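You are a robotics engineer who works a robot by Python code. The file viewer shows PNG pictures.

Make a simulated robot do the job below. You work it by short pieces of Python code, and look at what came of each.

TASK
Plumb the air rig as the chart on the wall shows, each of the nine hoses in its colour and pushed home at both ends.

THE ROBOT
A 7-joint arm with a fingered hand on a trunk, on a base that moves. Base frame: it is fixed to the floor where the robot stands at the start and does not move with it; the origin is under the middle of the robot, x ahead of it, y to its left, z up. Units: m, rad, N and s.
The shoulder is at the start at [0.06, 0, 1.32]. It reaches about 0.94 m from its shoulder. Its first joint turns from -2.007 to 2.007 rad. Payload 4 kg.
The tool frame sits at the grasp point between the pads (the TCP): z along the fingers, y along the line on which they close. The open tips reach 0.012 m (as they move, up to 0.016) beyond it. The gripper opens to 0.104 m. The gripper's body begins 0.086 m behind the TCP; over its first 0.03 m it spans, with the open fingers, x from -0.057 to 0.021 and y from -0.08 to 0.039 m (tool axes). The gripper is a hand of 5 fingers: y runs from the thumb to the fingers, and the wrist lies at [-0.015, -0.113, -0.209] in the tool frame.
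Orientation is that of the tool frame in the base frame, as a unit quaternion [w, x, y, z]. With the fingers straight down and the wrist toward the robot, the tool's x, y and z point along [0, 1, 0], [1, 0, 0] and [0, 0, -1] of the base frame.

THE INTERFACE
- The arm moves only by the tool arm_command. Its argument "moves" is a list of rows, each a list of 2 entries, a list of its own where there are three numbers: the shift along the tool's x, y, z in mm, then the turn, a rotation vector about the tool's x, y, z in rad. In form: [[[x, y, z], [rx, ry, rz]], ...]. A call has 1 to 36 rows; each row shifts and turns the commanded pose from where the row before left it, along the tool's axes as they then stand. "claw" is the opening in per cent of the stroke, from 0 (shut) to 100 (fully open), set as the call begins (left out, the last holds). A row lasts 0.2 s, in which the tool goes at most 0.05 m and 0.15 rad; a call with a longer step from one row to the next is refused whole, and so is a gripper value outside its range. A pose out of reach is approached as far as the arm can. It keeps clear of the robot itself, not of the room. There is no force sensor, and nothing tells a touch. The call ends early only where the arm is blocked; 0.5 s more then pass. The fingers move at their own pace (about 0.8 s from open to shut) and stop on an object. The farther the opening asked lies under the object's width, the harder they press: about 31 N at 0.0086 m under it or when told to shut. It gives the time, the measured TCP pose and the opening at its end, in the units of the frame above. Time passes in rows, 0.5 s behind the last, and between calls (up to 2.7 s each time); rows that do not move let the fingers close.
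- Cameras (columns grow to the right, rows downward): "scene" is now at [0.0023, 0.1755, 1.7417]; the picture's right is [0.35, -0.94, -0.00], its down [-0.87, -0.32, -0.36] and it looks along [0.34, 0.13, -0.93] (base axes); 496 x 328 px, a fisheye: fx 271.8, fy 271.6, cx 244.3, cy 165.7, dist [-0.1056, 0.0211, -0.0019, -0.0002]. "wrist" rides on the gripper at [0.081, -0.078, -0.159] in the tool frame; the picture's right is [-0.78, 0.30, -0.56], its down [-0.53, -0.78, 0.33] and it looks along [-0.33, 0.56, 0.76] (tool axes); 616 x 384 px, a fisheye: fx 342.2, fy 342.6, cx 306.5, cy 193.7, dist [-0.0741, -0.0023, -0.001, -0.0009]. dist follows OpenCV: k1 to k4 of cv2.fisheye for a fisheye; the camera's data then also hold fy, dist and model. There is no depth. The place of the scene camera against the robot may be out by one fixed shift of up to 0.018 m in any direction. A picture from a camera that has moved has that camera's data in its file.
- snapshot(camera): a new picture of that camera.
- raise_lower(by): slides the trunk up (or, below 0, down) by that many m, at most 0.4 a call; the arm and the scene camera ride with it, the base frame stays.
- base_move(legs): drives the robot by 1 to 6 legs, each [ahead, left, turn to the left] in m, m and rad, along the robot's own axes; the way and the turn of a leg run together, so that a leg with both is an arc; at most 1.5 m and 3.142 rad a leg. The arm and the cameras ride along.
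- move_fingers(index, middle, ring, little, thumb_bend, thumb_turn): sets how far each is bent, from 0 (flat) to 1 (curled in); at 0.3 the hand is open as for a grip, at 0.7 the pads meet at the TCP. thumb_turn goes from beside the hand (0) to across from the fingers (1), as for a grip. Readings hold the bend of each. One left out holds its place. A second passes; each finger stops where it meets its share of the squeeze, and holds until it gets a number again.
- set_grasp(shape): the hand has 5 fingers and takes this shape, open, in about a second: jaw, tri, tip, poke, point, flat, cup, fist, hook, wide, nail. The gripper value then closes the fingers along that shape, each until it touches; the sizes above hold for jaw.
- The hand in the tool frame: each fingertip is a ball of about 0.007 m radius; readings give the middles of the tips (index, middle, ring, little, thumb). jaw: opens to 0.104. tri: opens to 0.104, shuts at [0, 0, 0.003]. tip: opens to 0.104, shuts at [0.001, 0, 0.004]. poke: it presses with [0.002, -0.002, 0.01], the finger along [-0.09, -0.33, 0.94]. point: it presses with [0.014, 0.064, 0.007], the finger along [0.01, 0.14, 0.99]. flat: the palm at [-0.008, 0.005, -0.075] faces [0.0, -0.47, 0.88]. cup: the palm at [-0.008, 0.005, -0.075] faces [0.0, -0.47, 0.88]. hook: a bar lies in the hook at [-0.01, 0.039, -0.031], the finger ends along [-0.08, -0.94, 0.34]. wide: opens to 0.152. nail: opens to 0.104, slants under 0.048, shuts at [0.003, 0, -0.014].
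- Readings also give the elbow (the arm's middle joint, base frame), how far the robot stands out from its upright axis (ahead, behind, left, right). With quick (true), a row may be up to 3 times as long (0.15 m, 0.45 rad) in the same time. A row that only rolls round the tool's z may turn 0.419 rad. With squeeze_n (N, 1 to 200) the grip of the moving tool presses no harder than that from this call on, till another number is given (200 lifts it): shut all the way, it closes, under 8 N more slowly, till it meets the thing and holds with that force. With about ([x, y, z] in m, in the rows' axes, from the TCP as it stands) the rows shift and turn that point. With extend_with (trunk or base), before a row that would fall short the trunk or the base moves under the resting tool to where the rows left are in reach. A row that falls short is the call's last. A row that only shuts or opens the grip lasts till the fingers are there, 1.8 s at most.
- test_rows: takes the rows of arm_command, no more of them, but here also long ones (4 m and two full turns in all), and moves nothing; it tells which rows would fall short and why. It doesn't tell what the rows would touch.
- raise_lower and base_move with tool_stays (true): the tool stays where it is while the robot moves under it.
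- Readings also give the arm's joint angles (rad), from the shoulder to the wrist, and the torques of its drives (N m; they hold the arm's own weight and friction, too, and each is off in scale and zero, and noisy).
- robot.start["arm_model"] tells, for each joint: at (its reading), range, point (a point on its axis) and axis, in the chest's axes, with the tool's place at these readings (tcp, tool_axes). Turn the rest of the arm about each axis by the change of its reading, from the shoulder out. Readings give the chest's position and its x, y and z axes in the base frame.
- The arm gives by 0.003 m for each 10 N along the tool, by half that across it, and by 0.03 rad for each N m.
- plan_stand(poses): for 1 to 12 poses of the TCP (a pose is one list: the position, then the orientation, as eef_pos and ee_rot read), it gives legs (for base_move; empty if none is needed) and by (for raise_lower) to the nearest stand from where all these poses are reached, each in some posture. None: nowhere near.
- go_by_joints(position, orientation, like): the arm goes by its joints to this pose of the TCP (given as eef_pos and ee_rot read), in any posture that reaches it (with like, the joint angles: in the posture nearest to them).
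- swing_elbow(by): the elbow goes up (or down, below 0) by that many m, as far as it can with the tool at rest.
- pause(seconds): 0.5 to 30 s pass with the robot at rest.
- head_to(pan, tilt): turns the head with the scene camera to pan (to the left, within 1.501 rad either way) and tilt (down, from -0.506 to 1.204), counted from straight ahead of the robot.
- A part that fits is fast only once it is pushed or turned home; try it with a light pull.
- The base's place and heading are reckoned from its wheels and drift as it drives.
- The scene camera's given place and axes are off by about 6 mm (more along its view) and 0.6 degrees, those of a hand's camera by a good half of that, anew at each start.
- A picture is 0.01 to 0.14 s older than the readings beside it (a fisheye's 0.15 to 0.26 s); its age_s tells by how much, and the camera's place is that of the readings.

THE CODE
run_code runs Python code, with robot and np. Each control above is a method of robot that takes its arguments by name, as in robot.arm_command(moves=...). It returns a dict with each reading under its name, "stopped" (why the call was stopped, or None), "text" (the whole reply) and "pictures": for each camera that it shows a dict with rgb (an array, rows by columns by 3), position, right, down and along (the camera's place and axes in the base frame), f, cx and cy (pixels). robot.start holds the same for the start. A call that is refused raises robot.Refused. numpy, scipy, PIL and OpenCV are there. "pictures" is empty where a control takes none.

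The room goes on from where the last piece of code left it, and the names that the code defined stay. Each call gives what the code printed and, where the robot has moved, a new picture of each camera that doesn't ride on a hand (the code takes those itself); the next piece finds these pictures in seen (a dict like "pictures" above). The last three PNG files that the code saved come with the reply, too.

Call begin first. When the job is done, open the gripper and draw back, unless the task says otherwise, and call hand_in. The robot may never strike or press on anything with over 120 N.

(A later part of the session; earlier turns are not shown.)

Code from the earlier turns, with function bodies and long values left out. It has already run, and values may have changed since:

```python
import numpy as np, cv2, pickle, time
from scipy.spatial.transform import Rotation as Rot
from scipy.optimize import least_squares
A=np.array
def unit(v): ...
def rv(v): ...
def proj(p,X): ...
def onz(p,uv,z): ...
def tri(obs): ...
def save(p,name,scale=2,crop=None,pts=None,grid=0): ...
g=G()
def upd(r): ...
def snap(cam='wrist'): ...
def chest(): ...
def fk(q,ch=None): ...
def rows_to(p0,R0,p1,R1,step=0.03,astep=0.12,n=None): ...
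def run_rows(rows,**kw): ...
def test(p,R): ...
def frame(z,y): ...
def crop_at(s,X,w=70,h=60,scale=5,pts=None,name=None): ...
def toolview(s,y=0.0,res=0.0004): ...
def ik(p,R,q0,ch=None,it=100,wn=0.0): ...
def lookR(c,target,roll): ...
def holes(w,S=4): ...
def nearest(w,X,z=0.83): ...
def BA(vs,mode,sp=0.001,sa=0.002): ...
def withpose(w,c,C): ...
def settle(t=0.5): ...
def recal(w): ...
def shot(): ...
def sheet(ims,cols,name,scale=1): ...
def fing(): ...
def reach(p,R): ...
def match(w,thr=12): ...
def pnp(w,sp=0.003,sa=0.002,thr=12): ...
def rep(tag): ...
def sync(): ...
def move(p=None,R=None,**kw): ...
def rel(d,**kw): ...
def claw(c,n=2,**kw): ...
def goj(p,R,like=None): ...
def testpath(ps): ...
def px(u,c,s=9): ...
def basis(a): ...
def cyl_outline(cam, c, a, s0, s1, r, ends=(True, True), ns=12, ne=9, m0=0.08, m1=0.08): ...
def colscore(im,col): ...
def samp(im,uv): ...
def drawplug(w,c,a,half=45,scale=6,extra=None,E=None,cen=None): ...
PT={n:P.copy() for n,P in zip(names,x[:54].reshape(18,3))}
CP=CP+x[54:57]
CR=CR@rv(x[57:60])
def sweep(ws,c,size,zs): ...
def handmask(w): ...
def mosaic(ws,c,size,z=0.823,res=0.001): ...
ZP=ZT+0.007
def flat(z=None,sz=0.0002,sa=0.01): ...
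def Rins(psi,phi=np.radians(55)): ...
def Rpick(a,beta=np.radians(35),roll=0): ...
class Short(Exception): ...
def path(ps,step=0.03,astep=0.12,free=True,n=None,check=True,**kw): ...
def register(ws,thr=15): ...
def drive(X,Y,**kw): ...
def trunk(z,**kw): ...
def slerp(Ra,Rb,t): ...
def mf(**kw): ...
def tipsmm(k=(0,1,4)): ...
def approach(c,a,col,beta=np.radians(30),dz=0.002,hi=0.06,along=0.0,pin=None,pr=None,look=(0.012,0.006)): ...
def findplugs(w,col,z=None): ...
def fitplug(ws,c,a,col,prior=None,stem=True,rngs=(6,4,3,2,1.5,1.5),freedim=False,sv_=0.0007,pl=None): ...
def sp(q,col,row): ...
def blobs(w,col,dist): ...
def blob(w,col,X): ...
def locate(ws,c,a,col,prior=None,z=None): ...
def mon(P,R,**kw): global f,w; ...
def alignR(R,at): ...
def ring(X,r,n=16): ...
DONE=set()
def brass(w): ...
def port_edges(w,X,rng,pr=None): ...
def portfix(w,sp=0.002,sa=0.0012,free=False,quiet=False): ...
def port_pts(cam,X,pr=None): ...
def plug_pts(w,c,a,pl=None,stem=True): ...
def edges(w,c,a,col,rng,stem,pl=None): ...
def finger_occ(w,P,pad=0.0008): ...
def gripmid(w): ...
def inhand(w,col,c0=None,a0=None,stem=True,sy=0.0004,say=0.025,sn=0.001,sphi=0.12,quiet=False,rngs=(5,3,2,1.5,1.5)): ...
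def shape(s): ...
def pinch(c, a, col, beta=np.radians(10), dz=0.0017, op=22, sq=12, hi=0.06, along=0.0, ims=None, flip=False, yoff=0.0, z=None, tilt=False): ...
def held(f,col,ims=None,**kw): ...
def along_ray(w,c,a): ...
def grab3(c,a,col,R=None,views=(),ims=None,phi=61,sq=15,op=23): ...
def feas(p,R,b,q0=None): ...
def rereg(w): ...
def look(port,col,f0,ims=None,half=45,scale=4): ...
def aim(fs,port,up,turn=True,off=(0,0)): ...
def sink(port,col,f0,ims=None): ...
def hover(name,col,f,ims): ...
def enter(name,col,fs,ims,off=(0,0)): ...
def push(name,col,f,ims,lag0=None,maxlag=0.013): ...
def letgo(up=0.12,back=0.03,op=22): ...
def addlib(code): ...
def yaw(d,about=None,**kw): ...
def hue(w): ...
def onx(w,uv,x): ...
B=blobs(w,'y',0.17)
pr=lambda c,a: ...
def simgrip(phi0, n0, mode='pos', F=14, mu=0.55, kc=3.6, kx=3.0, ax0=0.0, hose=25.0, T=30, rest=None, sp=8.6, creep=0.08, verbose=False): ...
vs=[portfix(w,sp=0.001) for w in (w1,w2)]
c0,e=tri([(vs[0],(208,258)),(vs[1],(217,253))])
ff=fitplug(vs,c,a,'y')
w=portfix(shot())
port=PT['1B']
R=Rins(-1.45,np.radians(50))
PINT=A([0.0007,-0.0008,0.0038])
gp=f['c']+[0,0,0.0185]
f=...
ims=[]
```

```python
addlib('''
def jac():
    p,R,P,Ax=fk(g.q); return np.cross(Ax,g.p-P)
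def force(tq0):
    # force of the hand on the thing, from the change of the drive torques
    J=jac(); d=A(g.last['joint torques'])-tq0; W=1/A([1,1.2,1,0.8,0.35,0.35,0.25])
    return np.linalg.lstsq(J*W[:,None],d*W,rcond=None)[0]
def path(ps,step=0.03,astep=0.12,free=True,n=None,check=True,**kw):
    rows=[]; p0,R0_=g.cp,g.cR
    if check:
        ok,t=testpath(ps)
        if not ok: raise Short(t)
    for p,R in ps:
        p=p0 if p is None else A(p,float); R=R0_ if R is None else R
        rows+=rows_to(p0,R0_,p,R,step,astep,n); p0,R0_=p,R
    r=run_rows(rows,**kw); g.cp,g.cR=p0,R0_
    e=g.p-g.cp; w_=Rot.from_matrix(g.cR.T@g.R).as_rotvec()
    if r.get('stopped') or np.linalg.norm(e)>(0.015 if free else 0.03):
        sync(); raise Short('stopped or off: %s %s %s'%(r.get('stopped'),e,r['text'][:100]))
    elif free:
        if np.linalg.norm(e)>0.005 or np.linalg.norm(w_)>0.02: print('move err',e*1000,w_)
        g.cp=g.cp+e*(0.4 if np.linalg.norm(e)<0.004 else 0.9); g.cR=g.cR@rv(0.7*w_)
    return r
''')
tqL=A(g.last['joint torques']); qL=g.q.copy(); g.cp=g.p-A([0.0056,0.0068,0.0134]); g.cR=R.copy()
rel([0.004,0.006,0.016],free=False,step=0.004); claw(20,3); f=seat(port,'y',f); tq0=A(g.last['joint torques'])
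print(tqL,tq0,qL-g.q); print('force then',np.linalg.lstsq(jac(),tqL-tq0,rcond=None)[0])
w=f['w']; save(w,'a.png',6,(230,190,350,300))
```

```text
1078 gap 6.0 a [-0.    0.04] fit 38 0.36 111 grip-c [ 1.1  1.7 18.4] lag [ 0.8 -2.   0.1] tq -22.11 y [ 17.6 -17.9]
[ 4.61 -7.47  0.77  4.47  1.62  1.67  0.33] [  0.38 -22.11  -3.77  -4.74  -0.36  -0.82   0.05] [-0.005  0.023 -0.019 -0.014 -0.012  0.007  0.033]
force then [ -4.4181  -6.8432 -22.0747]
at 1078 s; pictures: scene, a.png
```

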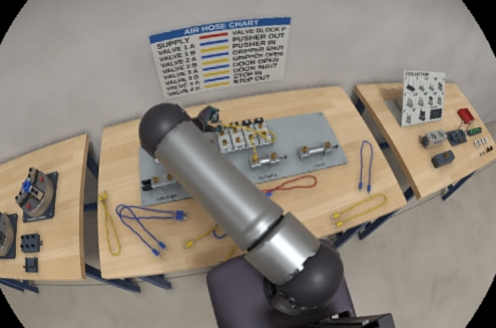

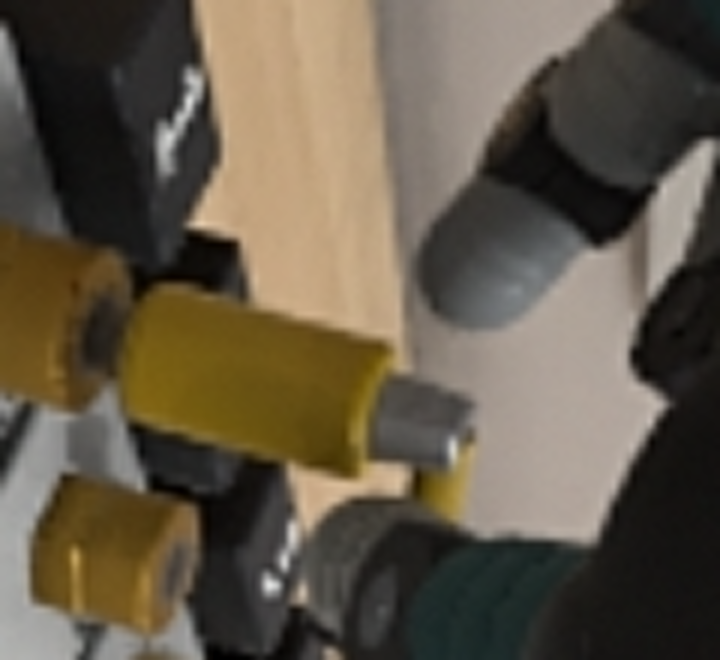

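```python
ims=[]
for k in range(2):
    e=(port+[0,0,0.0065+0.013+0.0185])-(f['w']['tp']+f['w']['tR']@PINT); print(e*1000)
    if np.linalg.norm(e)>0.0007: rel(e+[0,0,0.003],free=False); rel([0,0,-0.003],free=False); f=seat(port,'y',f)
tq0=A(g.last['joint torques'])
addlib('''
def gripmid(w):
    T=w['tips']; return ((T[0]+T[1])/2+T[4])/2 if T[1][2]>-0.015 else (T[0]+T[4])/2
''')
claw(0,4,squeeze_n=24); f=seat(port,'y',f,ims); F=force(tq0); print('   F',F.round(1))
for k in range(9):
    rel([-0.0004-0.0003*F[0],-0.0003-0.0003*F[1],-0.003],free=False,check=False); f=seat(port,'y',f,ims if k%3==2 else None,rngs=(8,5,3,2,1.5)); F=force(tq0); print('   F',F.round(1))
    if F[2]<-35 or f['gap']<0.0025 or f['rel'][2]<0.0125: break
sheet(ims+[drawplug(f['w'],f['c'],f['a'],45,4)],5,'a.png')
```

```text
[-0.3256 -1.4544  1.7407]
1080 gap 6.1 a [0.01 0.02] fit 41 0.31 111 grip-c [ 0.9 -1.1 19.8] lag [ 0.9 -1.1  0.3] tq -22.44 y [ 17.6 -17.9]
[0.1682 0.968  0.1972]
1082 gap 6.1 a [0.   0.04] fit 39 0.39 111 grip-c [ 0.9  0.5 19.6] lag [ 0.8 -1.3  0.7] tq -22.45 y [ 17.6 -17.9]
1085 gap 7.0 a [ 0.03 -0.06] fit 32 0.37 112 grip-c [ 1.7 -0.9 18.3] lag [ 0.9 -1.3  0.2] tq -21.32 y [ 9.6 -9.2]
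   F [ 0.5 -0.5 -1.8]
1086 gap 7.1 a [ 0.04 -0.07] fit 31 0.34 111 grip-c [ 1.3 -0.7 17.2] lag [ 0.3 -1.7 -2. ] tq -19.39 y [ 7.8 -8.6]
   F [ 0.2 -1.4 -4.9]
1087 gap 6.9 a [ 0.01 -0.08] fit 33 0.35 106 grip-c [ 2.4 -1.2 16.2] lag [-1.5 -2.  -3.4] tq -17.55 y [ 8.  -8.3]
   F [ 1.2 -2.2 -8.2]
1089 gap 6.9 a [ 0.01 -0.09] fit 30 0.35 110 grip-c [ 2.1 -0.4 16.2] lag [-1.8 -3.6 -4.8] tq -15.73 y [ 7.6 -7.9]
   F [ -0.3  -3.  -11.5]
1090 gap 6.8 a [-0.01 -0.1 ] fit 28 0.38 110 grip-c [ 2.7  0.1 15.9] lag [-3.  -3.3 -7.3] tq -13.47 y [ 7.6 -7.6]
   F [  0.8  -2.6 -15.5]
1091 gap 6.6 a [-0.03 -0.08] fit 27 0.40 107 grip-c [ 2.6  1.5 15.4] lag [-3.4 -3.5 -9.8] tq -11.49 y [ 8.8 -7.6]
   F [ -0.6  -2.7 -18.7]
1092 gap 6.4 a [-0.06 -0.07] fit 29 0.36 103 grip-c [ 2.3  2.  14.9] lag [ -4.   -3.8 -11.6] tq -8.49 y [ 8.8 -7.7]
   F [ -0.7  -3.5 -23.5]
1093 gap 6.2 a [-0.    0.01] fit 24 0.31 108 grip-c [ 1.5  3.6 11.5] lag [-2.  -4.  -8.7] tq -12.93 y [ 8.8 -7.6]
   F [  2.4  -5.3 -16.8]
at 1093 s; pictures: scene, a.png
```

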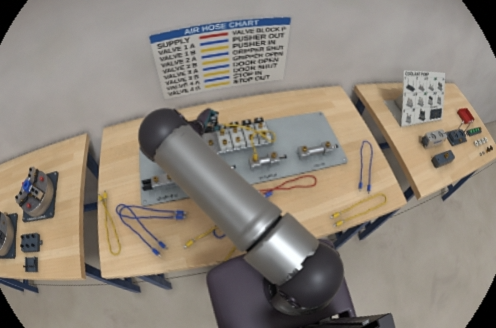

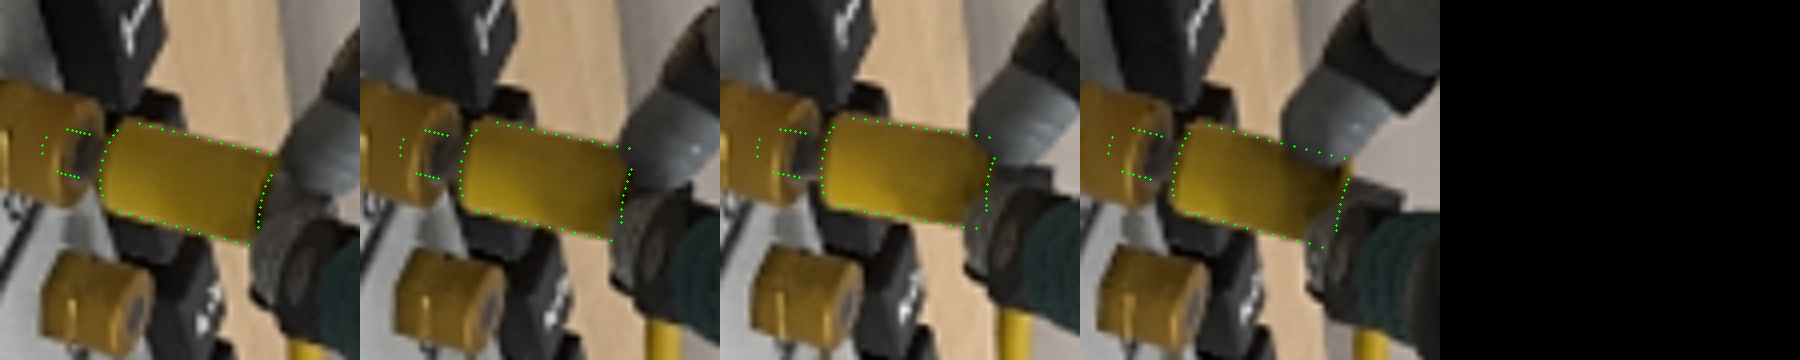

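```python
claw(22,2); rel([0.003,0.003,0.012],free=False,step=0.004); f=seat(port,'y',f); sync(); rel([0,0.03,0.03],step=0.015)
move([0.80,0.10,1.12],Rins(-0.9,np.radians(95)),astep=0.14); shape('jaw')
cal=[]
for op in (100,85,70,55,40,25,12,30,48,62,78,92):
    claw(op,2); cal.append(shot())
sheet([save(w,None,1.6,(200,90,460,384),pts=proj(w,w['tp']+w['tips']@w['tR'].T)) for w in (cal[0],cal[2],cal[4],cal[6])],4,'a.png')
```

```text
1096 gap 5.6 a [-0.01  0.07] fit 33 0.36 107 grip-c [ 0.5  7.3 11.9] lag [ 0.8 -1.5 -0.3] tq -22.18 y [ 19.2 -19.8]
at 1118 s; pictures: scene, a.png
```

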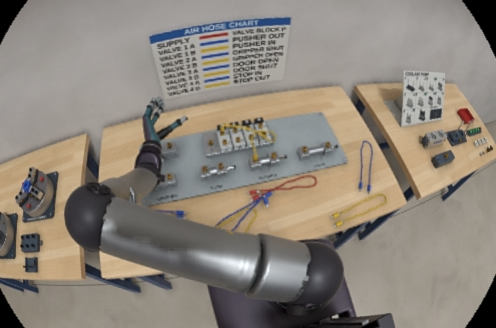

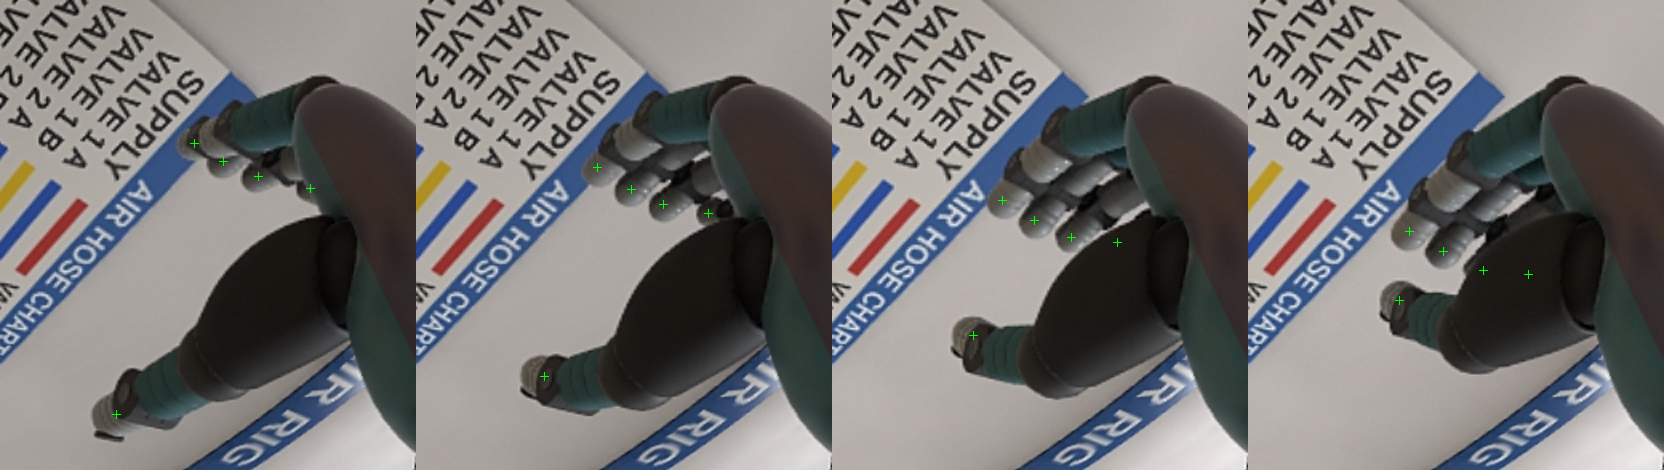

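```python
def tipfit(cal,ks=(0,1,2,4),x0=None):
    x=np.r_[0,0,0,0.0063,0.0063,0.0063,0.0063,0.007] if x0 is None else x0
    angs={0:np.radians(np.linspace(60,200,12)),1:np.radians(np.linspace(50,170,10)),2:np.radians(np.linspace(50,160,10)),4:np.radians(np.linspace(190,280,8))}
    def pts(w,k,x):
        c=w['tips'][k]+x[:3]; d=c-CP; L=np.linalg.norm(d); dc=CR.T@d/L; u=unit(A([1,0,0])-dc*dc[0]); v=np.cross(dc,u); r=x[3+k]
        P=dc*L+r*(np.cos(angs[k])[:,None]*u+np.sin(angs[k])[:,None]*v); return projc(w,P),projc(w,(dc*L)[None])[0]
    for rng in (3,2,1.5):
        obs=[]
        for w in cal:
            im=w['rgb'].astype(np.float32)
            for k in ks:
                if k==2 and w['tips'][2][1]<0.026: continue
                uv,c=pts(w,k,x); n=uv-c; n/=np.linalg.norm(n,axis=1)[:,None]; s=np.arange(-rng-1,rng+1.01,0.25); I=samp(im,uv[:,None]+n[:,None]*s[None,:,None])
                gr=np.linalg.norm(I[:,6:]-I[:,:-6],axis=2); j=gr.argmax(1); ww=np.clip(gr-0.6*gr.max(1,keepdims=True),0,None)*(np.abs(np.arange(gr.shape[1])[None]-j[:,None])<=4); off=(ww*s[3:-3]).sum(1)/ww.sum(1)
                obs.append((w,k,uv+n*off[:,None],n,gr.max(1)>22))
        def res(y):
            xx=y[:8]; out=[]
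            for i,(w,k,e,n,ok) in enumerate(obs):
                out.append((((pts(w,k,xx)[0]-e)*n).sum(1)*ok))
            return np.r_[np.concatenate(out),(xx[3:]-0.0065)/0.002]
        s=least_squares(res,x,loss='soft_l1',f_scale=0.7,x_scale=0.001); x=s.x
    return x,obs,s
x,obs,s_=tipfit(cal); print((x*1000).round(2),np.sqrt(np.mean(s_.fun**2)),(np.sqrt(np.diag(np.linalg.inv(s_.jac.T@s_.jac)))*1000*2).round(2))
for ks in [(0,),(1,),(0,1,2),(4,)]: print(ks,(tipfit(cal,ks)[0]*1000).round(2))
print('CP',CP, 'raw',cal[0]['tR'].T@(cal[0]['raw'][0]-cal[0]['tp']))
ims=[]
for w in (cal[2],cal[4]):
    ims.append(save(w,None,5,(270,160,400,320),pts=np.vstack([e[ok] for ww,k,e,n,ok in obs if ww is w])))
sheet(ims,2,'a.png')
```

```text
[-1.1   0.47  1.55  6.83  6.84  6.58  6.5   7.47] 0.6934794485647501 [0.51 0.57 0.99 0.27 0.3  0.33 4.   0.26]
(0,) [-0.93 -0.18  1.32  6.5   6.5   6.5   6.5   6.5 ]
(1,) [-0.24 -0.24  0.57  6.5   6.84  6.5   6.5   6.5 ]
(0, 1, 2) [-0.76 -0.16  1.    6.64  6.65  6.4   6.5   6.5 ]
(4,) [-0.81  0.36  0.79  6.5   6.5   6.5   6.5   7.46]
CP [ 0.084  -0.0817 -0.1638] raw [ 0.0827 -0.0785 -0.1575]
at 1118 s; pictures: a.png
```

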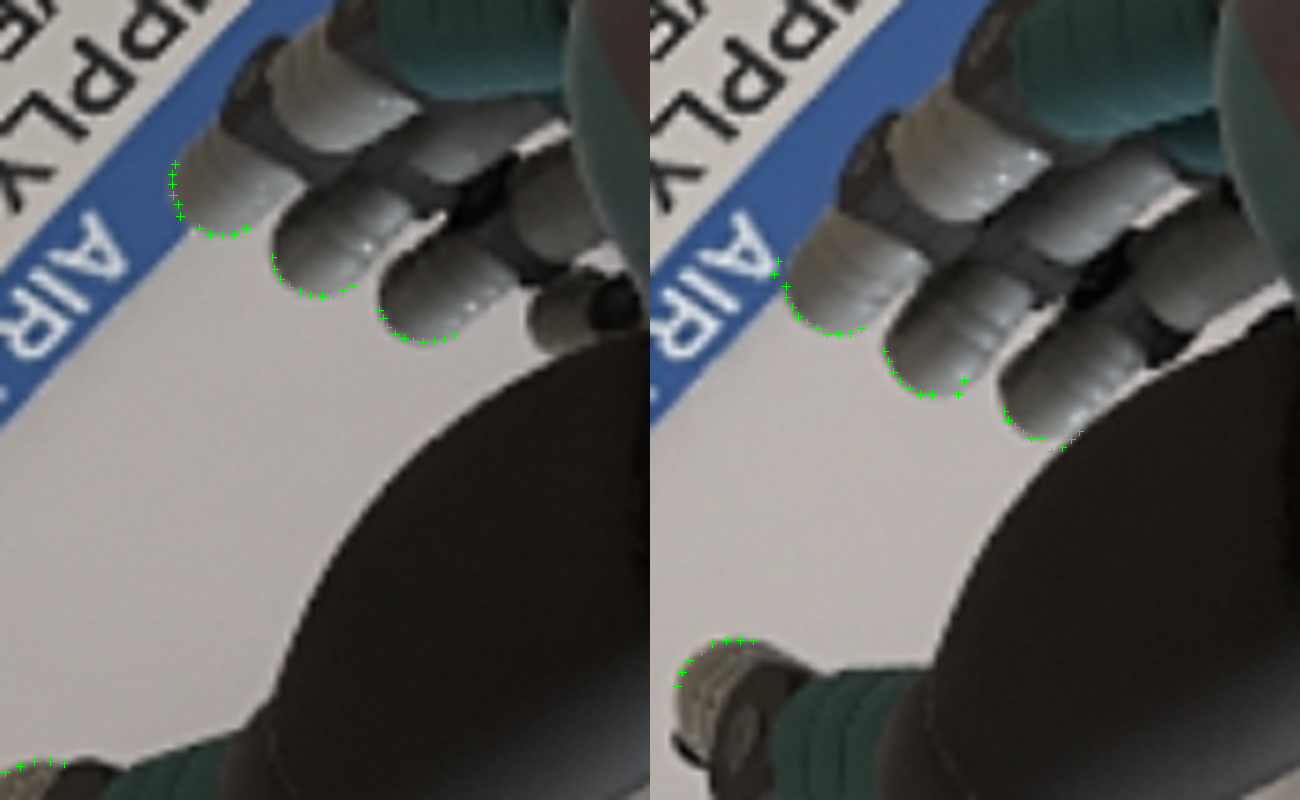

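```python
q0=qL-A([-0.005,0.023,-0.019,-0.014,-0.012,0.007,0.033]); dtq=tqL-A([0.38,-22.11,-3.77,-4.74,-0.36,-0.82,0.05])
ch=(A([0.169,-0.10,1.27])*0+chest()[0],chest()[1])
p1,R1,P,Ax=fk(qL,ch); p0,R0q,_,_=fk(q0,ch); J=np.cross(Ax,p1-P); J6=np.hstack([J,Ax])
lag6=np.r_[A([-5.6,-6.8,-13.4])*1e-3-A([0.8,-2.0,0.1])*1e-3,-Rot.from_matrix(R1@R0q.T).as_rotvec()]
print(lag6*1000,dtq,J@A([-4.4,-6.8,-22]))
M=(J6*dtq[:,None]).T; W=A([1,1,1,0.2,0.2,0.2])
for groups in ([[0,1,2,3,4,5,6]],[[0,1,2,3],[4,5,6]],[[0,1],[2,3],[4,5,6]]):
    G=np.stack([M[:,k].sum(1) for k in groups],1); x=np.linalg.lstsq(G*W[:,None],lag6*W,rcond=None)[0]; Ci=np.zeros(7)
    for k,v in zip(groups,x): Ci[k]=v
    print(x*1000,(G@x*1000).round(1),'per N down:',(J6.T@(Ci*(J@[0,0,-1.]))*1000).round(2))
print(robot.start['arm_model'].keys())
```

```text
[ -6.4     -4.8    -13.5      2.1029  16.7389  -2.6494] [ 4.23 14.64  4.54  9.21  1.98  2.49  0.28] [ 4.1664 14.8444  4.8015  8.8388  2.3079  2.015   0.2189]
[0.9293] [ -8.1  -5.6 -11.3  -4.6  21.4  -6.6] per N down: [-0.29 -0.02 -0.45  0.03  0.8  -0.01]
[0.8852 3.1955] [ -8.1  -4.3 -12.1   3.1  22.1  -6.9] per N down: [-0.29  0.04 -0.5   0.43  0.87  0.02]
[1.2774 0.0891 4.3652] [ -6.2  -5.2 -13.1   4.   19.9  -6.9] per N down: [-0.24 -0.01 -0.54  0.39  0.83  0.05]
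dict_keys(['at', 'range', 'point', 'axis', 'slides', 'tcp', 'tool_axes'])
at 1118 s; pictures: none, as the robot has not moved
```

```python
addlib('''
CI=A([1.1,1.1,0.6,0.6,3.5,3.5,3.5])*1e-3
def give(F):
    p,R,P,Ax=fk(g.q); J=np.cross(Ax,g.p-P); dq=CI*(J@A(F,float)); return J.T@dq,Ax.T@dq
def goto_plug(port,col,R,pg,s,f=None,ims=None,back=0.03):
    # bring the grip point pg (tool) onto the port's axis, s above the sleeve's centre
    f=f or dict(c=port+[0,0,0.0195],a=A([0,0,-1.])); gp=port+[0,0,f['c'][2]-port[2]+s]
    path([(gp-R@pg-R[:,2]*back,R),(gp-R@pg+[0,0,0.003],R)],step=0.012); rel([0,0,-0.003],check=False); f=seat(port,col,f,rngs=(8,5,3,2,1.5))
    for k in range(3):
        e=A([port[0],port[1],f['c'][2]+s])-(f['w']['tp']+f['w']['tR']@pg)
        if np.linalg.norm(e[:2])<0.0007 and abs(e[2])<0.0012: break
        p=g.cp+e*[0.8,0.8,1]; path([(p+[0,0,0.002],None),(p,None)],free=False,check=False); f=seat(port,col,f)
    print('centred to',(e*1000).round(1)); return f
''')
ims=[]; R=Rins(-1.45,np.radians(60)); PG=A([-0.0003,0.0,0.0035])
path([(port+[0,0.04,0.09],R)]); shape('tri'); claw(22,2)
f=goto_plug(port,'y',R,PG,0.001); tq0=A(g.last['joint torques']); p0,Rc0=g.cp.copy(),g.cR.copy()
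claw(0,3,squeeze_n=24); f=seat(port,'y',f,ims); print(force(tq0).round(1),tipsmm())
for Fz in (16,24,32):
    dp,dw=give([0,0,-Fz]); move(p0+dp,rv(dw)@Rc0,free=False,check=False,step=0.004); f=seat(port,'y',f,ims,rngs=(8,5,3,2,1.5)); print(Fz,force(tq0).round(1),tipsmm())
    if f['gap']<0.003 or abs(f['rel'][2])>0.005: break
sheet(ims,5,'a.png')
```

```text
1127 gap 6.2 a [ 0.04 -0.01] fit 37 0.21 70 grip-c [ 1.9  2.1 -0.4] lag [-0.8 -1.2  0.1] tq -22.78 y [ 18.9 -19.8]
1128 gap 6.2 a [ 0.06 -0.03] fit 42 0.19 73 grip-c [ 0.3 -0.2 -0.2] lag [-0.1 -0.9  0.4] tq -22.42 y [ 18.9 -19.8]
centred to [ 0.4 -0.1  0.4]
1130 gap 6.2 a [ 0.03 -0.01] fit 25 0.27 71 grip-c [0.8 0.4 0.4] lag [ 0.2 -0.9  0.6] tq -23.46 y [ 12.2 -10.5]
[ 1.6 -0.4  1.3] [[7.2, 12.2, 4.0], [-7.3, 12.3, 3.9], [-0.1, -10.5, 2.6]]
1132 gap 5.3 a [-0. -0.] fit 24 0.15 70 grip-c [-0.   1.   0.8] lag [-3.7 -2.3 -5.8] tq -17.0 y [ 11.3 -10. ]
16 [-1.1 -1.8 -8.6] [[8.8, 11.3, 3.7], [-11.6, 13.2, 3.7], [-2.6, -10.0, 2.4]]
1133 gap 0.7 a [0.01 0.03] fit 18 0.44 58 grip-c [-1.6  3.1 -0.6] lag [-4.4 -2.8 -6.4] tq -15.1 y [ 12.4 -10.2]
24 [ -5.6  -1.  -10.1] [[9.8, 12.4, 4.0], [-7.5, 12.0, 4.2], [-0.6, -10.2, 2.4]]
at 1133 s; pictures: scene, a.png
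```

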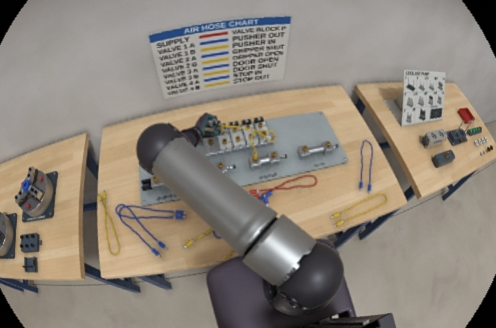

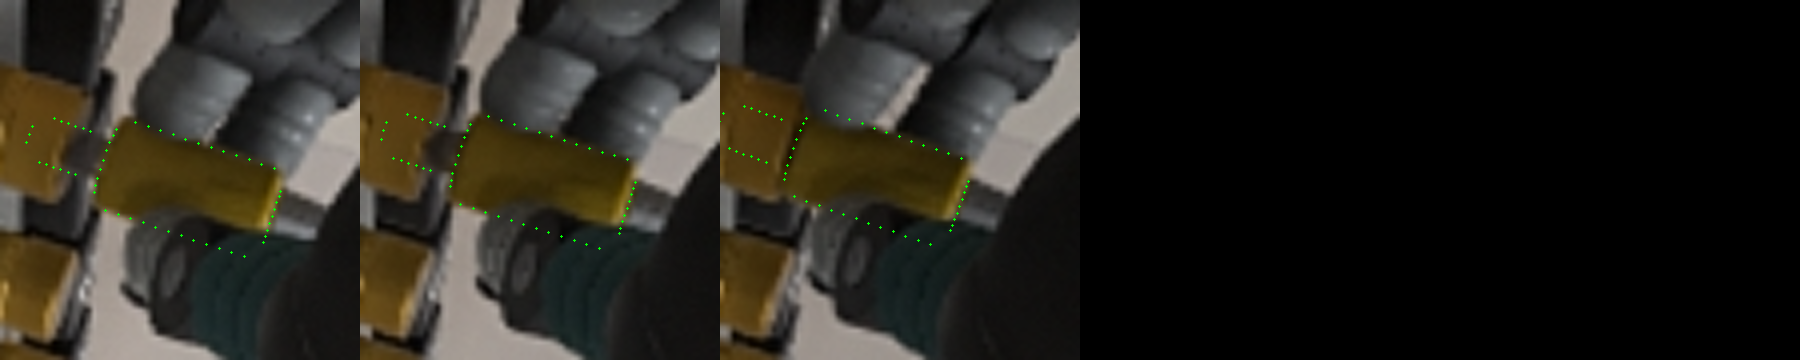

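```python
ims=[]; ph=p0-[0,0,0.0055]; dp,dw=give([0,0,8]); move(ph+dp,rv(dw)@Rc0,free=False,check=False,step=0.005); f=seat(port,'y',f,ims); print(force(tq0).round(1))
move(ph,Rc0,free=False,check=False); claw(24,2); sync(); rel(-g.cR[:,2]*0.04+[0,0,0.01],step=0.012); w=portfix(shot()); gaps(w,['1B'],'y',ims); DONE.add('1B')
rel([0,0.03,0.12]); sheet(ims,2,'a.png')
upd(robot.head_to(pan=-0.25,tilt=1.0)); sc=snap('scene'); save(sc,'b.png',3)
```

```text
1135 gap 1.9 a [-0.01  0.01] fit 22 0.38 56 grip-c [-0.4  1.9  0.7] lag [ 1.  -1.3  2. ] tq -26.02 y [ 10.1 -12.7]
[ 3.9 -2.2  5.6]
portfix 95 106 [ 0.2 -0.1 -0.8 -0.2  0.4  1.4] sd [0.2 0.5 0.2]
1B gap 2.9 [ 0.06 -0.13] 41 42 0.26
at 1142 s; pictures: scene, a.png, b.png
```

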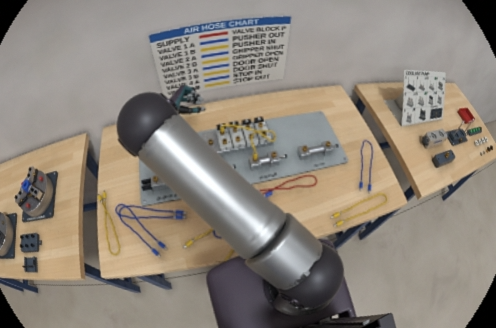

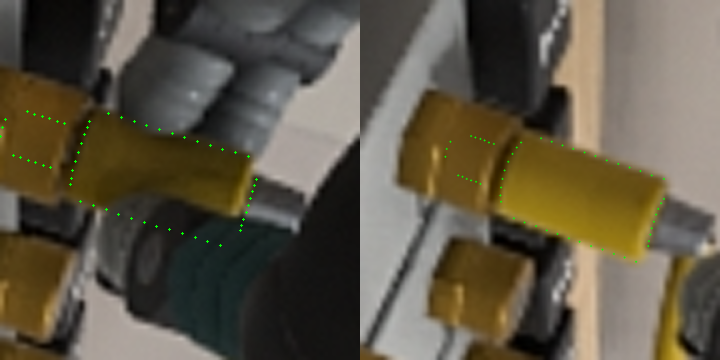

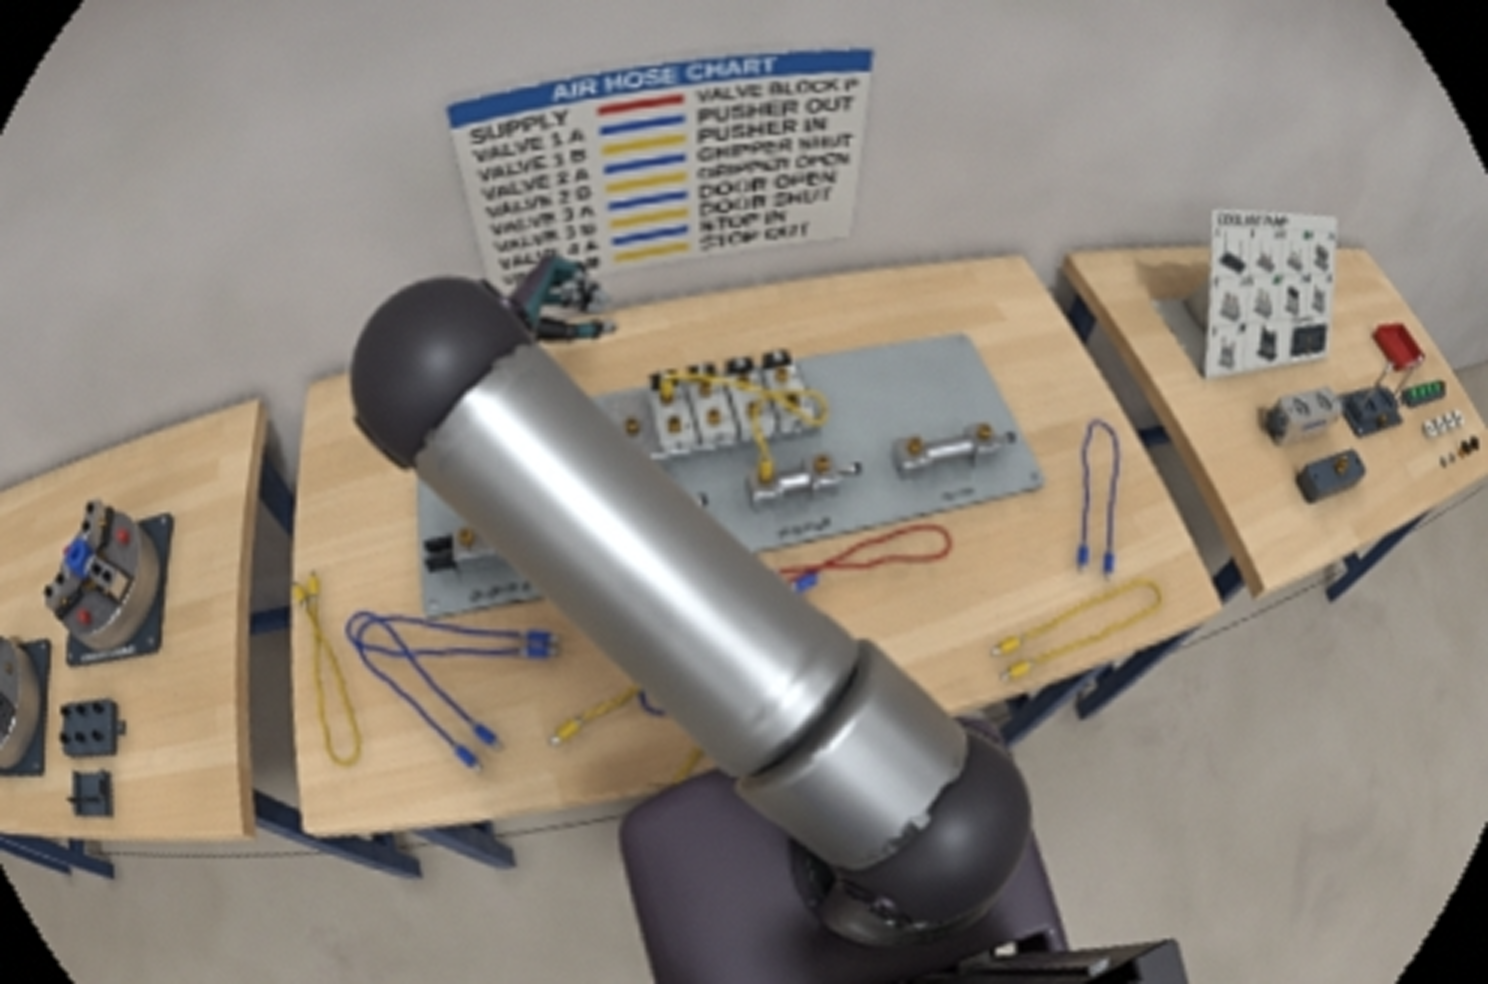

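```python
addlib('''
def levelview(name,psi,back=0.035,up=0.03,phi=70,hi=0.06):
    R=Rins(psi,np.radians(phi)); p=PT[name]+[0,0,up]-back*A([np.cos(psi),np.sin(psi),0])+0.02*A([-np.sin(psi),np.cos(psi),0])
    print('cam',p+R@CP); path([(p+[0,0,hi],R),(p,R)]); return portfix(shot())
''')
ims=[]; w=levelview('1B',-1.5,up=0.04); gaps(w,['1B'],'y',ims); ims.append(cv2.resize(save(w,None,6,(*(proj(w,PT['1B'])-30),*(proj(w,PT['1B'])+30))),(360,360)))
rel([-0.05,0,0.08]); w=levelview('PI',-0.9,up=0.04); gaps(w,['PI'],'y',ims); ims.append(cv2.resize(save(w,None,6,(*(proj(w,PT['PI'])-30),*(proj(w,PT['PI'])+30))),(360,360)))
rel([-0.03,0,0.12]); sheet(ims,4,'a.png',1.2)
```

```text
cam [0.7863 0.1511 0.9075]
portfix 28 37 [-0.2 -0.2 -0.6 -0.   0.1  1.3] sd [0.3 0.8 0.3]
1B gap 0.7 [ 0.01 -0.05] 34 42 0.37
cam [ 0.5346 -0.0233  0.8994]
portfix 68 72 [-0.4  0.2  0.  -0.   0.   0.5] sd [0.2 0.1 2. ]
PI gap 1.6 [ 0.01 -0.09] 26 38 0.44
at 1149 s; pictures: scene, a.png
```

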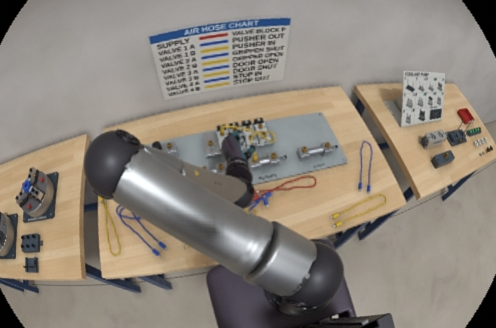

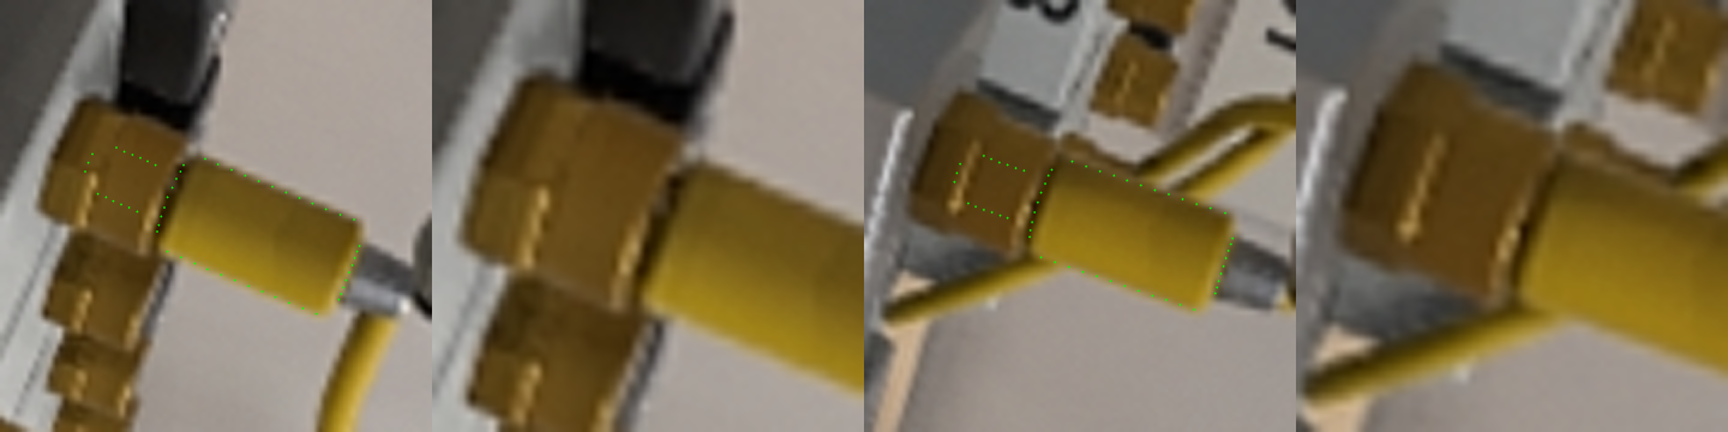

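```python
import inspect
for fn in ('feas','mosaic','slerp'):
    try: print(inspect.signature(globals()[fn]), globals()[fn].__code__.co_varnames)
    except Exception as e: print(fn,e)
move([0.62,-0.15,1.08],Rins(-1.2,0.1)); drive(0.08,-0.35); trunk(1.31)
addlib('''
def downR(psi):
    # the camera looks straight down; psi as for Rins
    R=Rins(psi,0); return alignR(R,CR[:,2])
def over(X,Y,h=1.16,psi=-0.9):
    R=downR(psi); move(A([X,Y,h])-R@CP,R,step=0.04,astep=0.14); return shot()
''')
w1=over(0.72,-0.18,1.2); w2=over(0.72,-0.3,1.2); register([w1,w2])
ws=[over(0.55,-0.12,1.2),over(0.55,-0.35,1.2,-1.2),over(0.58,-0.58,1.2,-1.5),over(0.74,-0.38,1.2,-1.2)]
sheet(ws,2,'a.png',1.4)
```

```text
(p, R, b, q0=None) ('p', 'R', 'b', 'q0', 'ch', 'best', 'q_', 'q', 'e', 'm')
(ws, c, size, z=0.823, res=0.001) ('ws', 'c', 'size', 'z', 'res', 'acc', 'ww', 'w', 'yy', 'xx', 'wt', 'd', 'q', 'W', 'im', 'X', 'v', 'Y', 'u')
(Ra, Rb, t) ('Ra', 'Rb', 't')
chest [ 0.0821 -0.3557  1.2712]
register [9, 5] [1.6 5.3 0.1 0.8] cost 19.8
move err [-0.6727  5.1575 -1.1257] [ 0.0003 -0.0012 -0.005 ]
at 1169 s; pictures: scene, a.png
```

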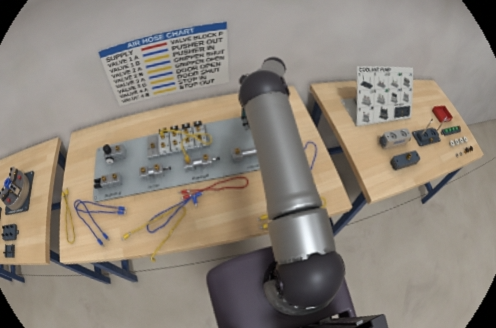

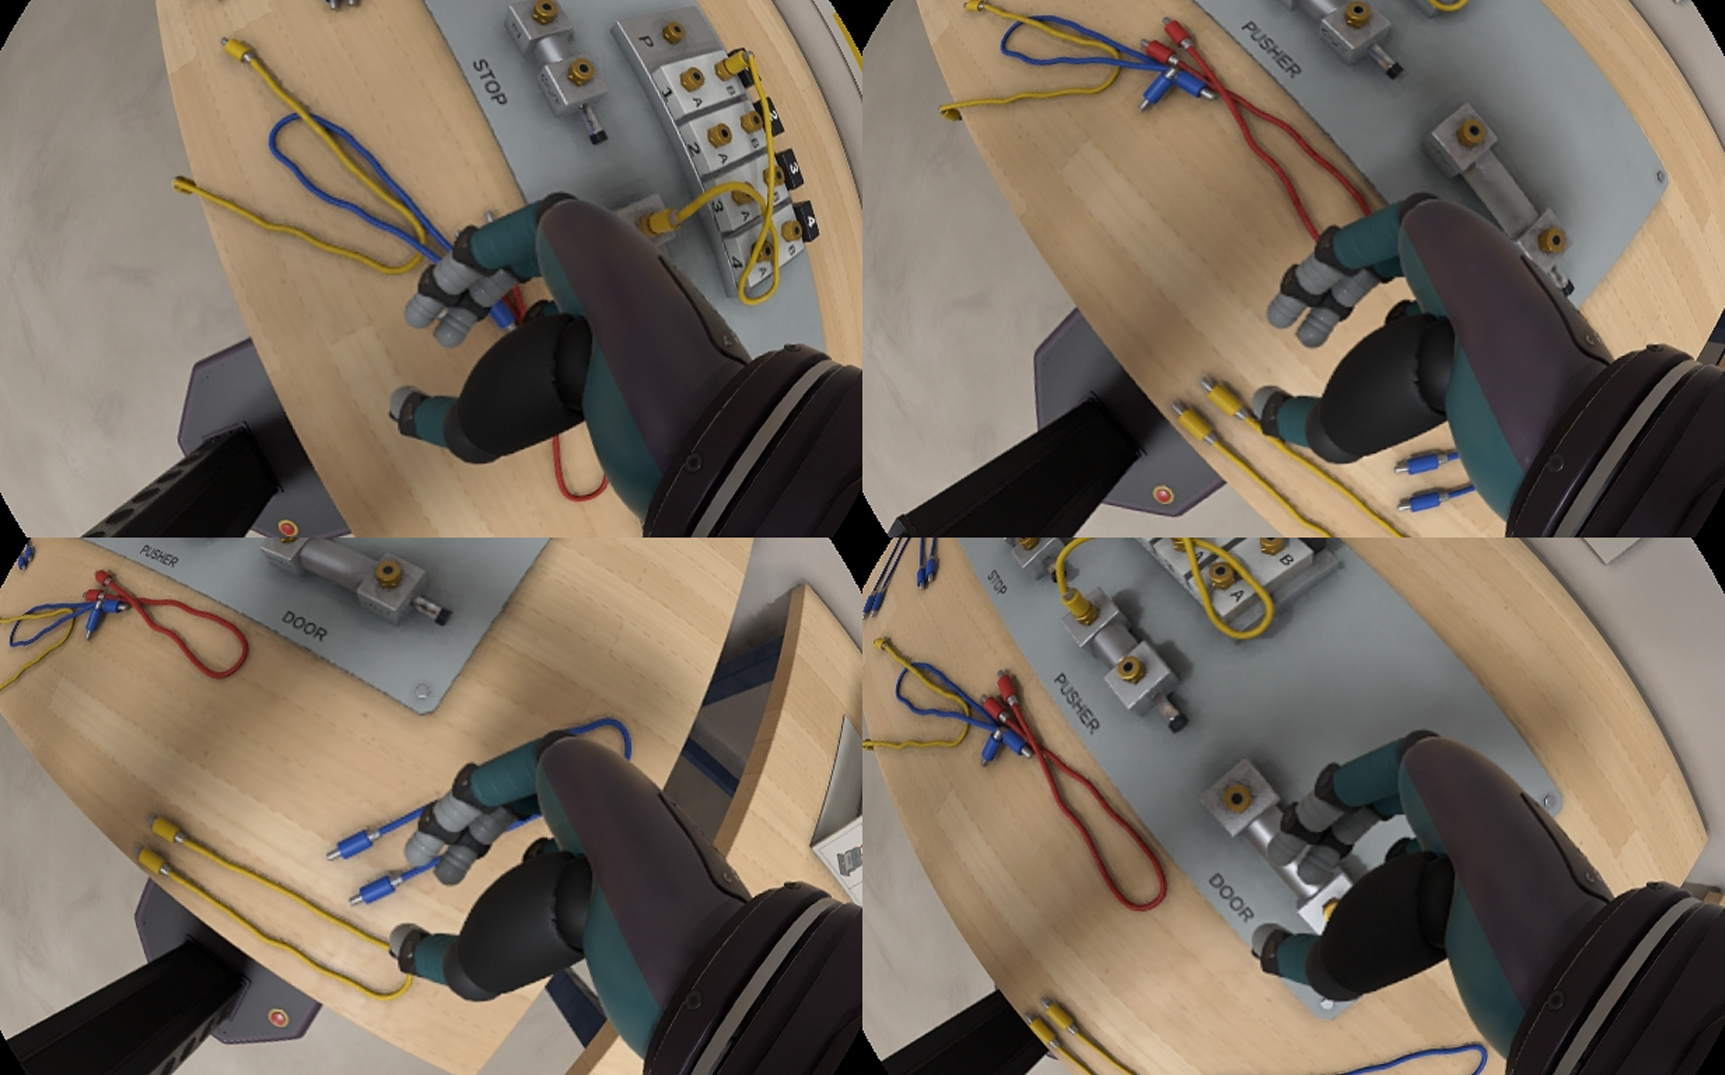

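```python
addlib('''
def arcpath(pts,a0,R0_,z=None):
    # pts: (x,y,z,heading in degrees relative to the start); the hand yaws with the heading
    return [(A(p[:3],float),Rz(np.radians(p[3]))@R0_) for p in pts]
def views2(c,psis=(-0.6,0.3),phi=28,h=0.045):
    out=[]
    for psi in psis:
        R=Rins(psi,np.radians(phi)); move(A(c)+[0,0,h]-R[:,2]*0.03+R[:,1]*0.025,R,step=0.04,astep=0.14); out.append(portfix(shot(),sp=0.0012,quiet=True))
    return out
''')
w=ws[2]; fb=locate([w],onz(w,[253,218],ZP),[-0.9,0.45,0],'b',flat(),z=ZP); print(fb['c'],fb['a'],fb['n'])
c,a=fb['c'],fb['a']; R=Rpick(a,np.radians(10)); h0=np.degrees(np.arctan2(a[1],a[0]))
Rend=Rpick([1,0,0],np.radians(-15))
ps=arcpath([(0.505,-0.52,0.86,-25),(0.50,-0.47,0.875,-65),(0.54,-0.425,0.885,-110),(0.62,-0.405,0.90,-h0)],a,R)+[(A([0.775,-0.405,0.905]),Rend),(A([0.78,-0.405,0.85]),Rend)]
print(testpath([(c+[0,0,0.06],R),(c,R)]+ps))
```

```text
[ 0.5267 -0.5428  0.8273] [-0.8492  0.5281 -0.0002] 57
(False, 'would fall short: row 8 (row 8: joint 4 at its end (1 is at the shoulder); short by 0.055 m and 0.0 rad; the last pose is in reach with the trunk moved by -0.1 m; with extend_with the robot looks for a place from which the rows are in reach)')
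at 1169 s; pictures: scene
```

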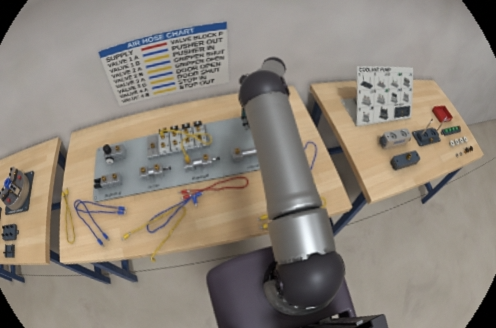

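```python
move([0.6,-0.4,1.03],Rins(-0.9,0.1)); drive(0.15,-0.35); trunk(1.27)
w=over(0.72,-0.33,1.15,-1.0); rereg(w)
Rend=Rpick([1,0,0],np.radians(-8))
ps=arcpath([(0.505,-0.52,0.86,-25),(0.50,-0.47,0.875,-65),(0.54,-0.425,0.885,-110),(0.62,-0.405,0.90,-h0)],a,R)+[(A([0.775,-0.405,0.905]),Rend),(A([0.78,-0.405,0.85]),Rend)]
ok,t=testpath([(c+[0,0,0.06],R),(c,R)]+ps); print(ok,t)
if ok:
    ims=[]; f=pinch(c,a,'b',ims=ims)
    path([(g.cp+[0,0,0.02],None)]+ps,step=0.03,astep=0.14,check=False); print(tipsmm()); w=shot(); save(w,'b.png',1.5)
    claw(25,2); rel([0,0,0.05],step=0.015); w2=shot(); sheet(ims+[cv2.resize(w2['rgb'],(480,300))],4,'a.png')
```

```text
chest [ 0.1529 -0.3507  1.3113]
portfix 16 28 [ 0.6  0.7  8.3  0.1 -0.1 -0.2] sd [0.3 0.4 1. ]
True every row is in reach
plug [ 0.5279 -0.5443  0.8274] [-0.855  0.519 -0.001] 42 43 0.18
plug [ 0.529  -0.5435  0.8274] [-0.852  0.524 -0.001] 45 47 0.19
1188 c [ 0.9 -2.3  4.4] ay -0.016 phi 79.4 n 0.6 tip [25.7 -2.7  9.1] d [12.1 59.1 12. ] fit 37 38 0.14 [[1.3, 9.8, 3.9], [-8.4, -3.4, -57.4], [0.5, -14.2, 3.7]]
[[1.3, 9.8, 3.9], [-8.4, -3.4, -57.4], [0.5, -14.2, 3.7]]
move err [-1.5915  3.0759 -4.2781] [-0.0042 -0.0015  0.0059]
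[[2.3, 5.7, 4.0], [-9.2, -4.1, -50.9], [0.5, -9.1, 3.6]]
at 1198 s; pictures: scene, b.png, a.png
```

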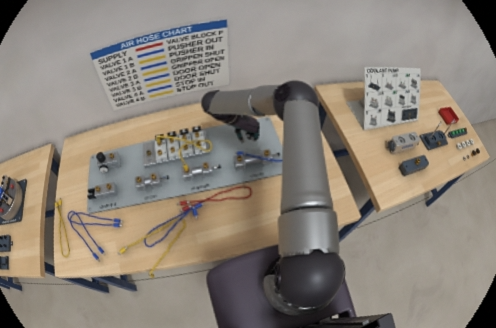

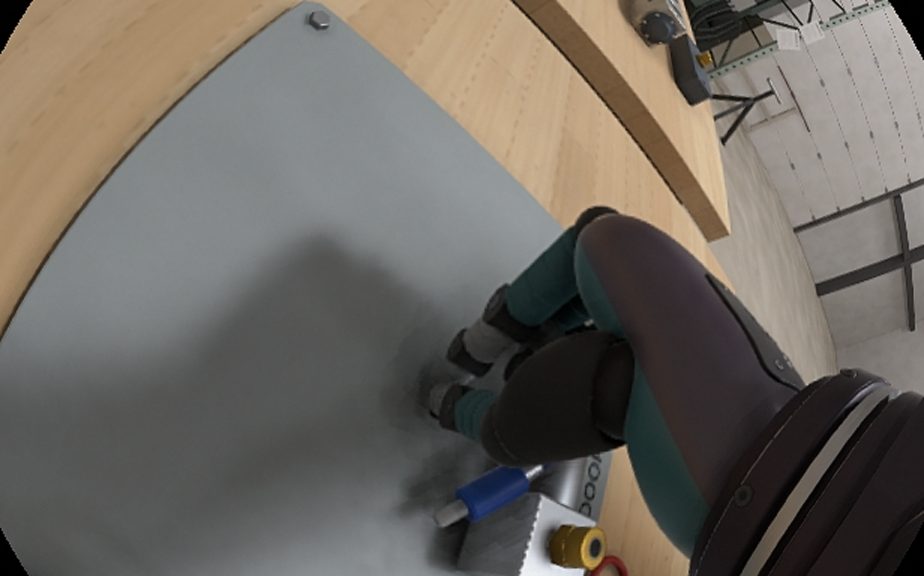

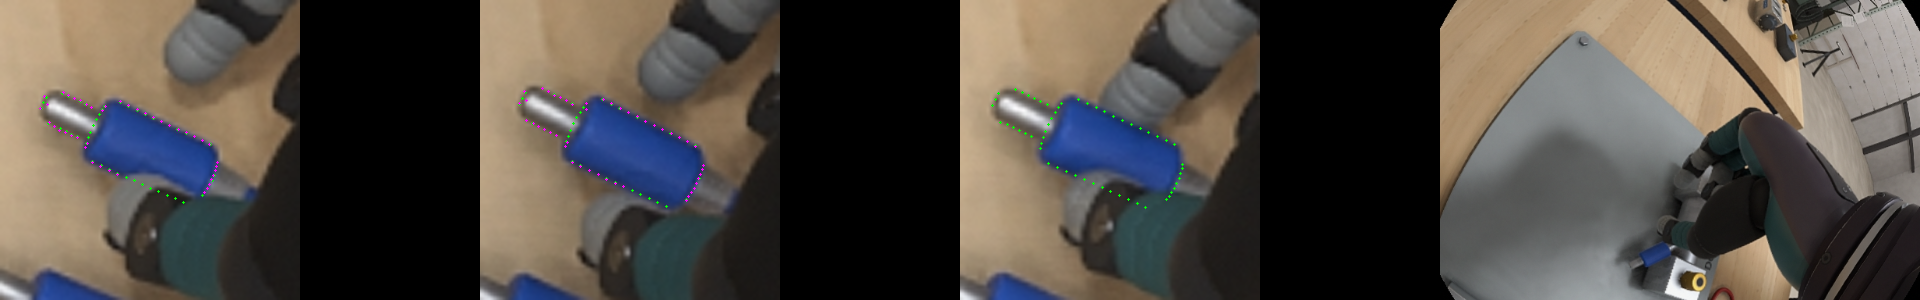

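```python
rel([0,0,0.08]); w1=over(0.73,-0.22,1.18,-0.9); w2=over(0.74,-0.36,1.18,-0.9); register([w1,w2])
vs=views2([0.76,-0.385,0.85],psis=(-0.9,0.1),phi=15,h=0.06); sheet([w2]+vs,3,'a.png')
print([v['nfix'] for v in vs])
B=[blob(v,'b',A([0.755,-0.38,0.85])) for v in vs]; c0,e=tri([(v,b[0]) for v,b in zip(vs,B)]); print(c0,e)
ff=fitplug(vs,c0,unit([0.6,0.6,-0.5]),'b',rngs=(9,6,4,3,2,1.5,1.5)); print(ff['c'],ff['a'],ff['n'],ff['rms'],ff['D']*1000)
sheet([drawplug(w,ff['c']+d,ff['a'],50,4) for w,d in zip(vs,ff['D'])],2,'b.png')
```

```text
Traceback (most recent call last):
  File "code132", line 1, in <module>
    rel([0,0,0.08]); w1=over(0.73,-0.22,1.18,-0.9); w2=over(0.74,-0.36,1.18,-0.9); register([w1,w2])
                        ~~~~^^^^^^^^^^^^^^^^^^^^^^
Short: would fall short: row 1 (row 1: joint 7 at its end (1 is at the shoulder); short by 0.004 m and 0.07 rad; another posture of the arm reaches the last pose; with extend_with the robot looks for a place from which the rows are in reach)
at 1199 s; pictures: scene
```

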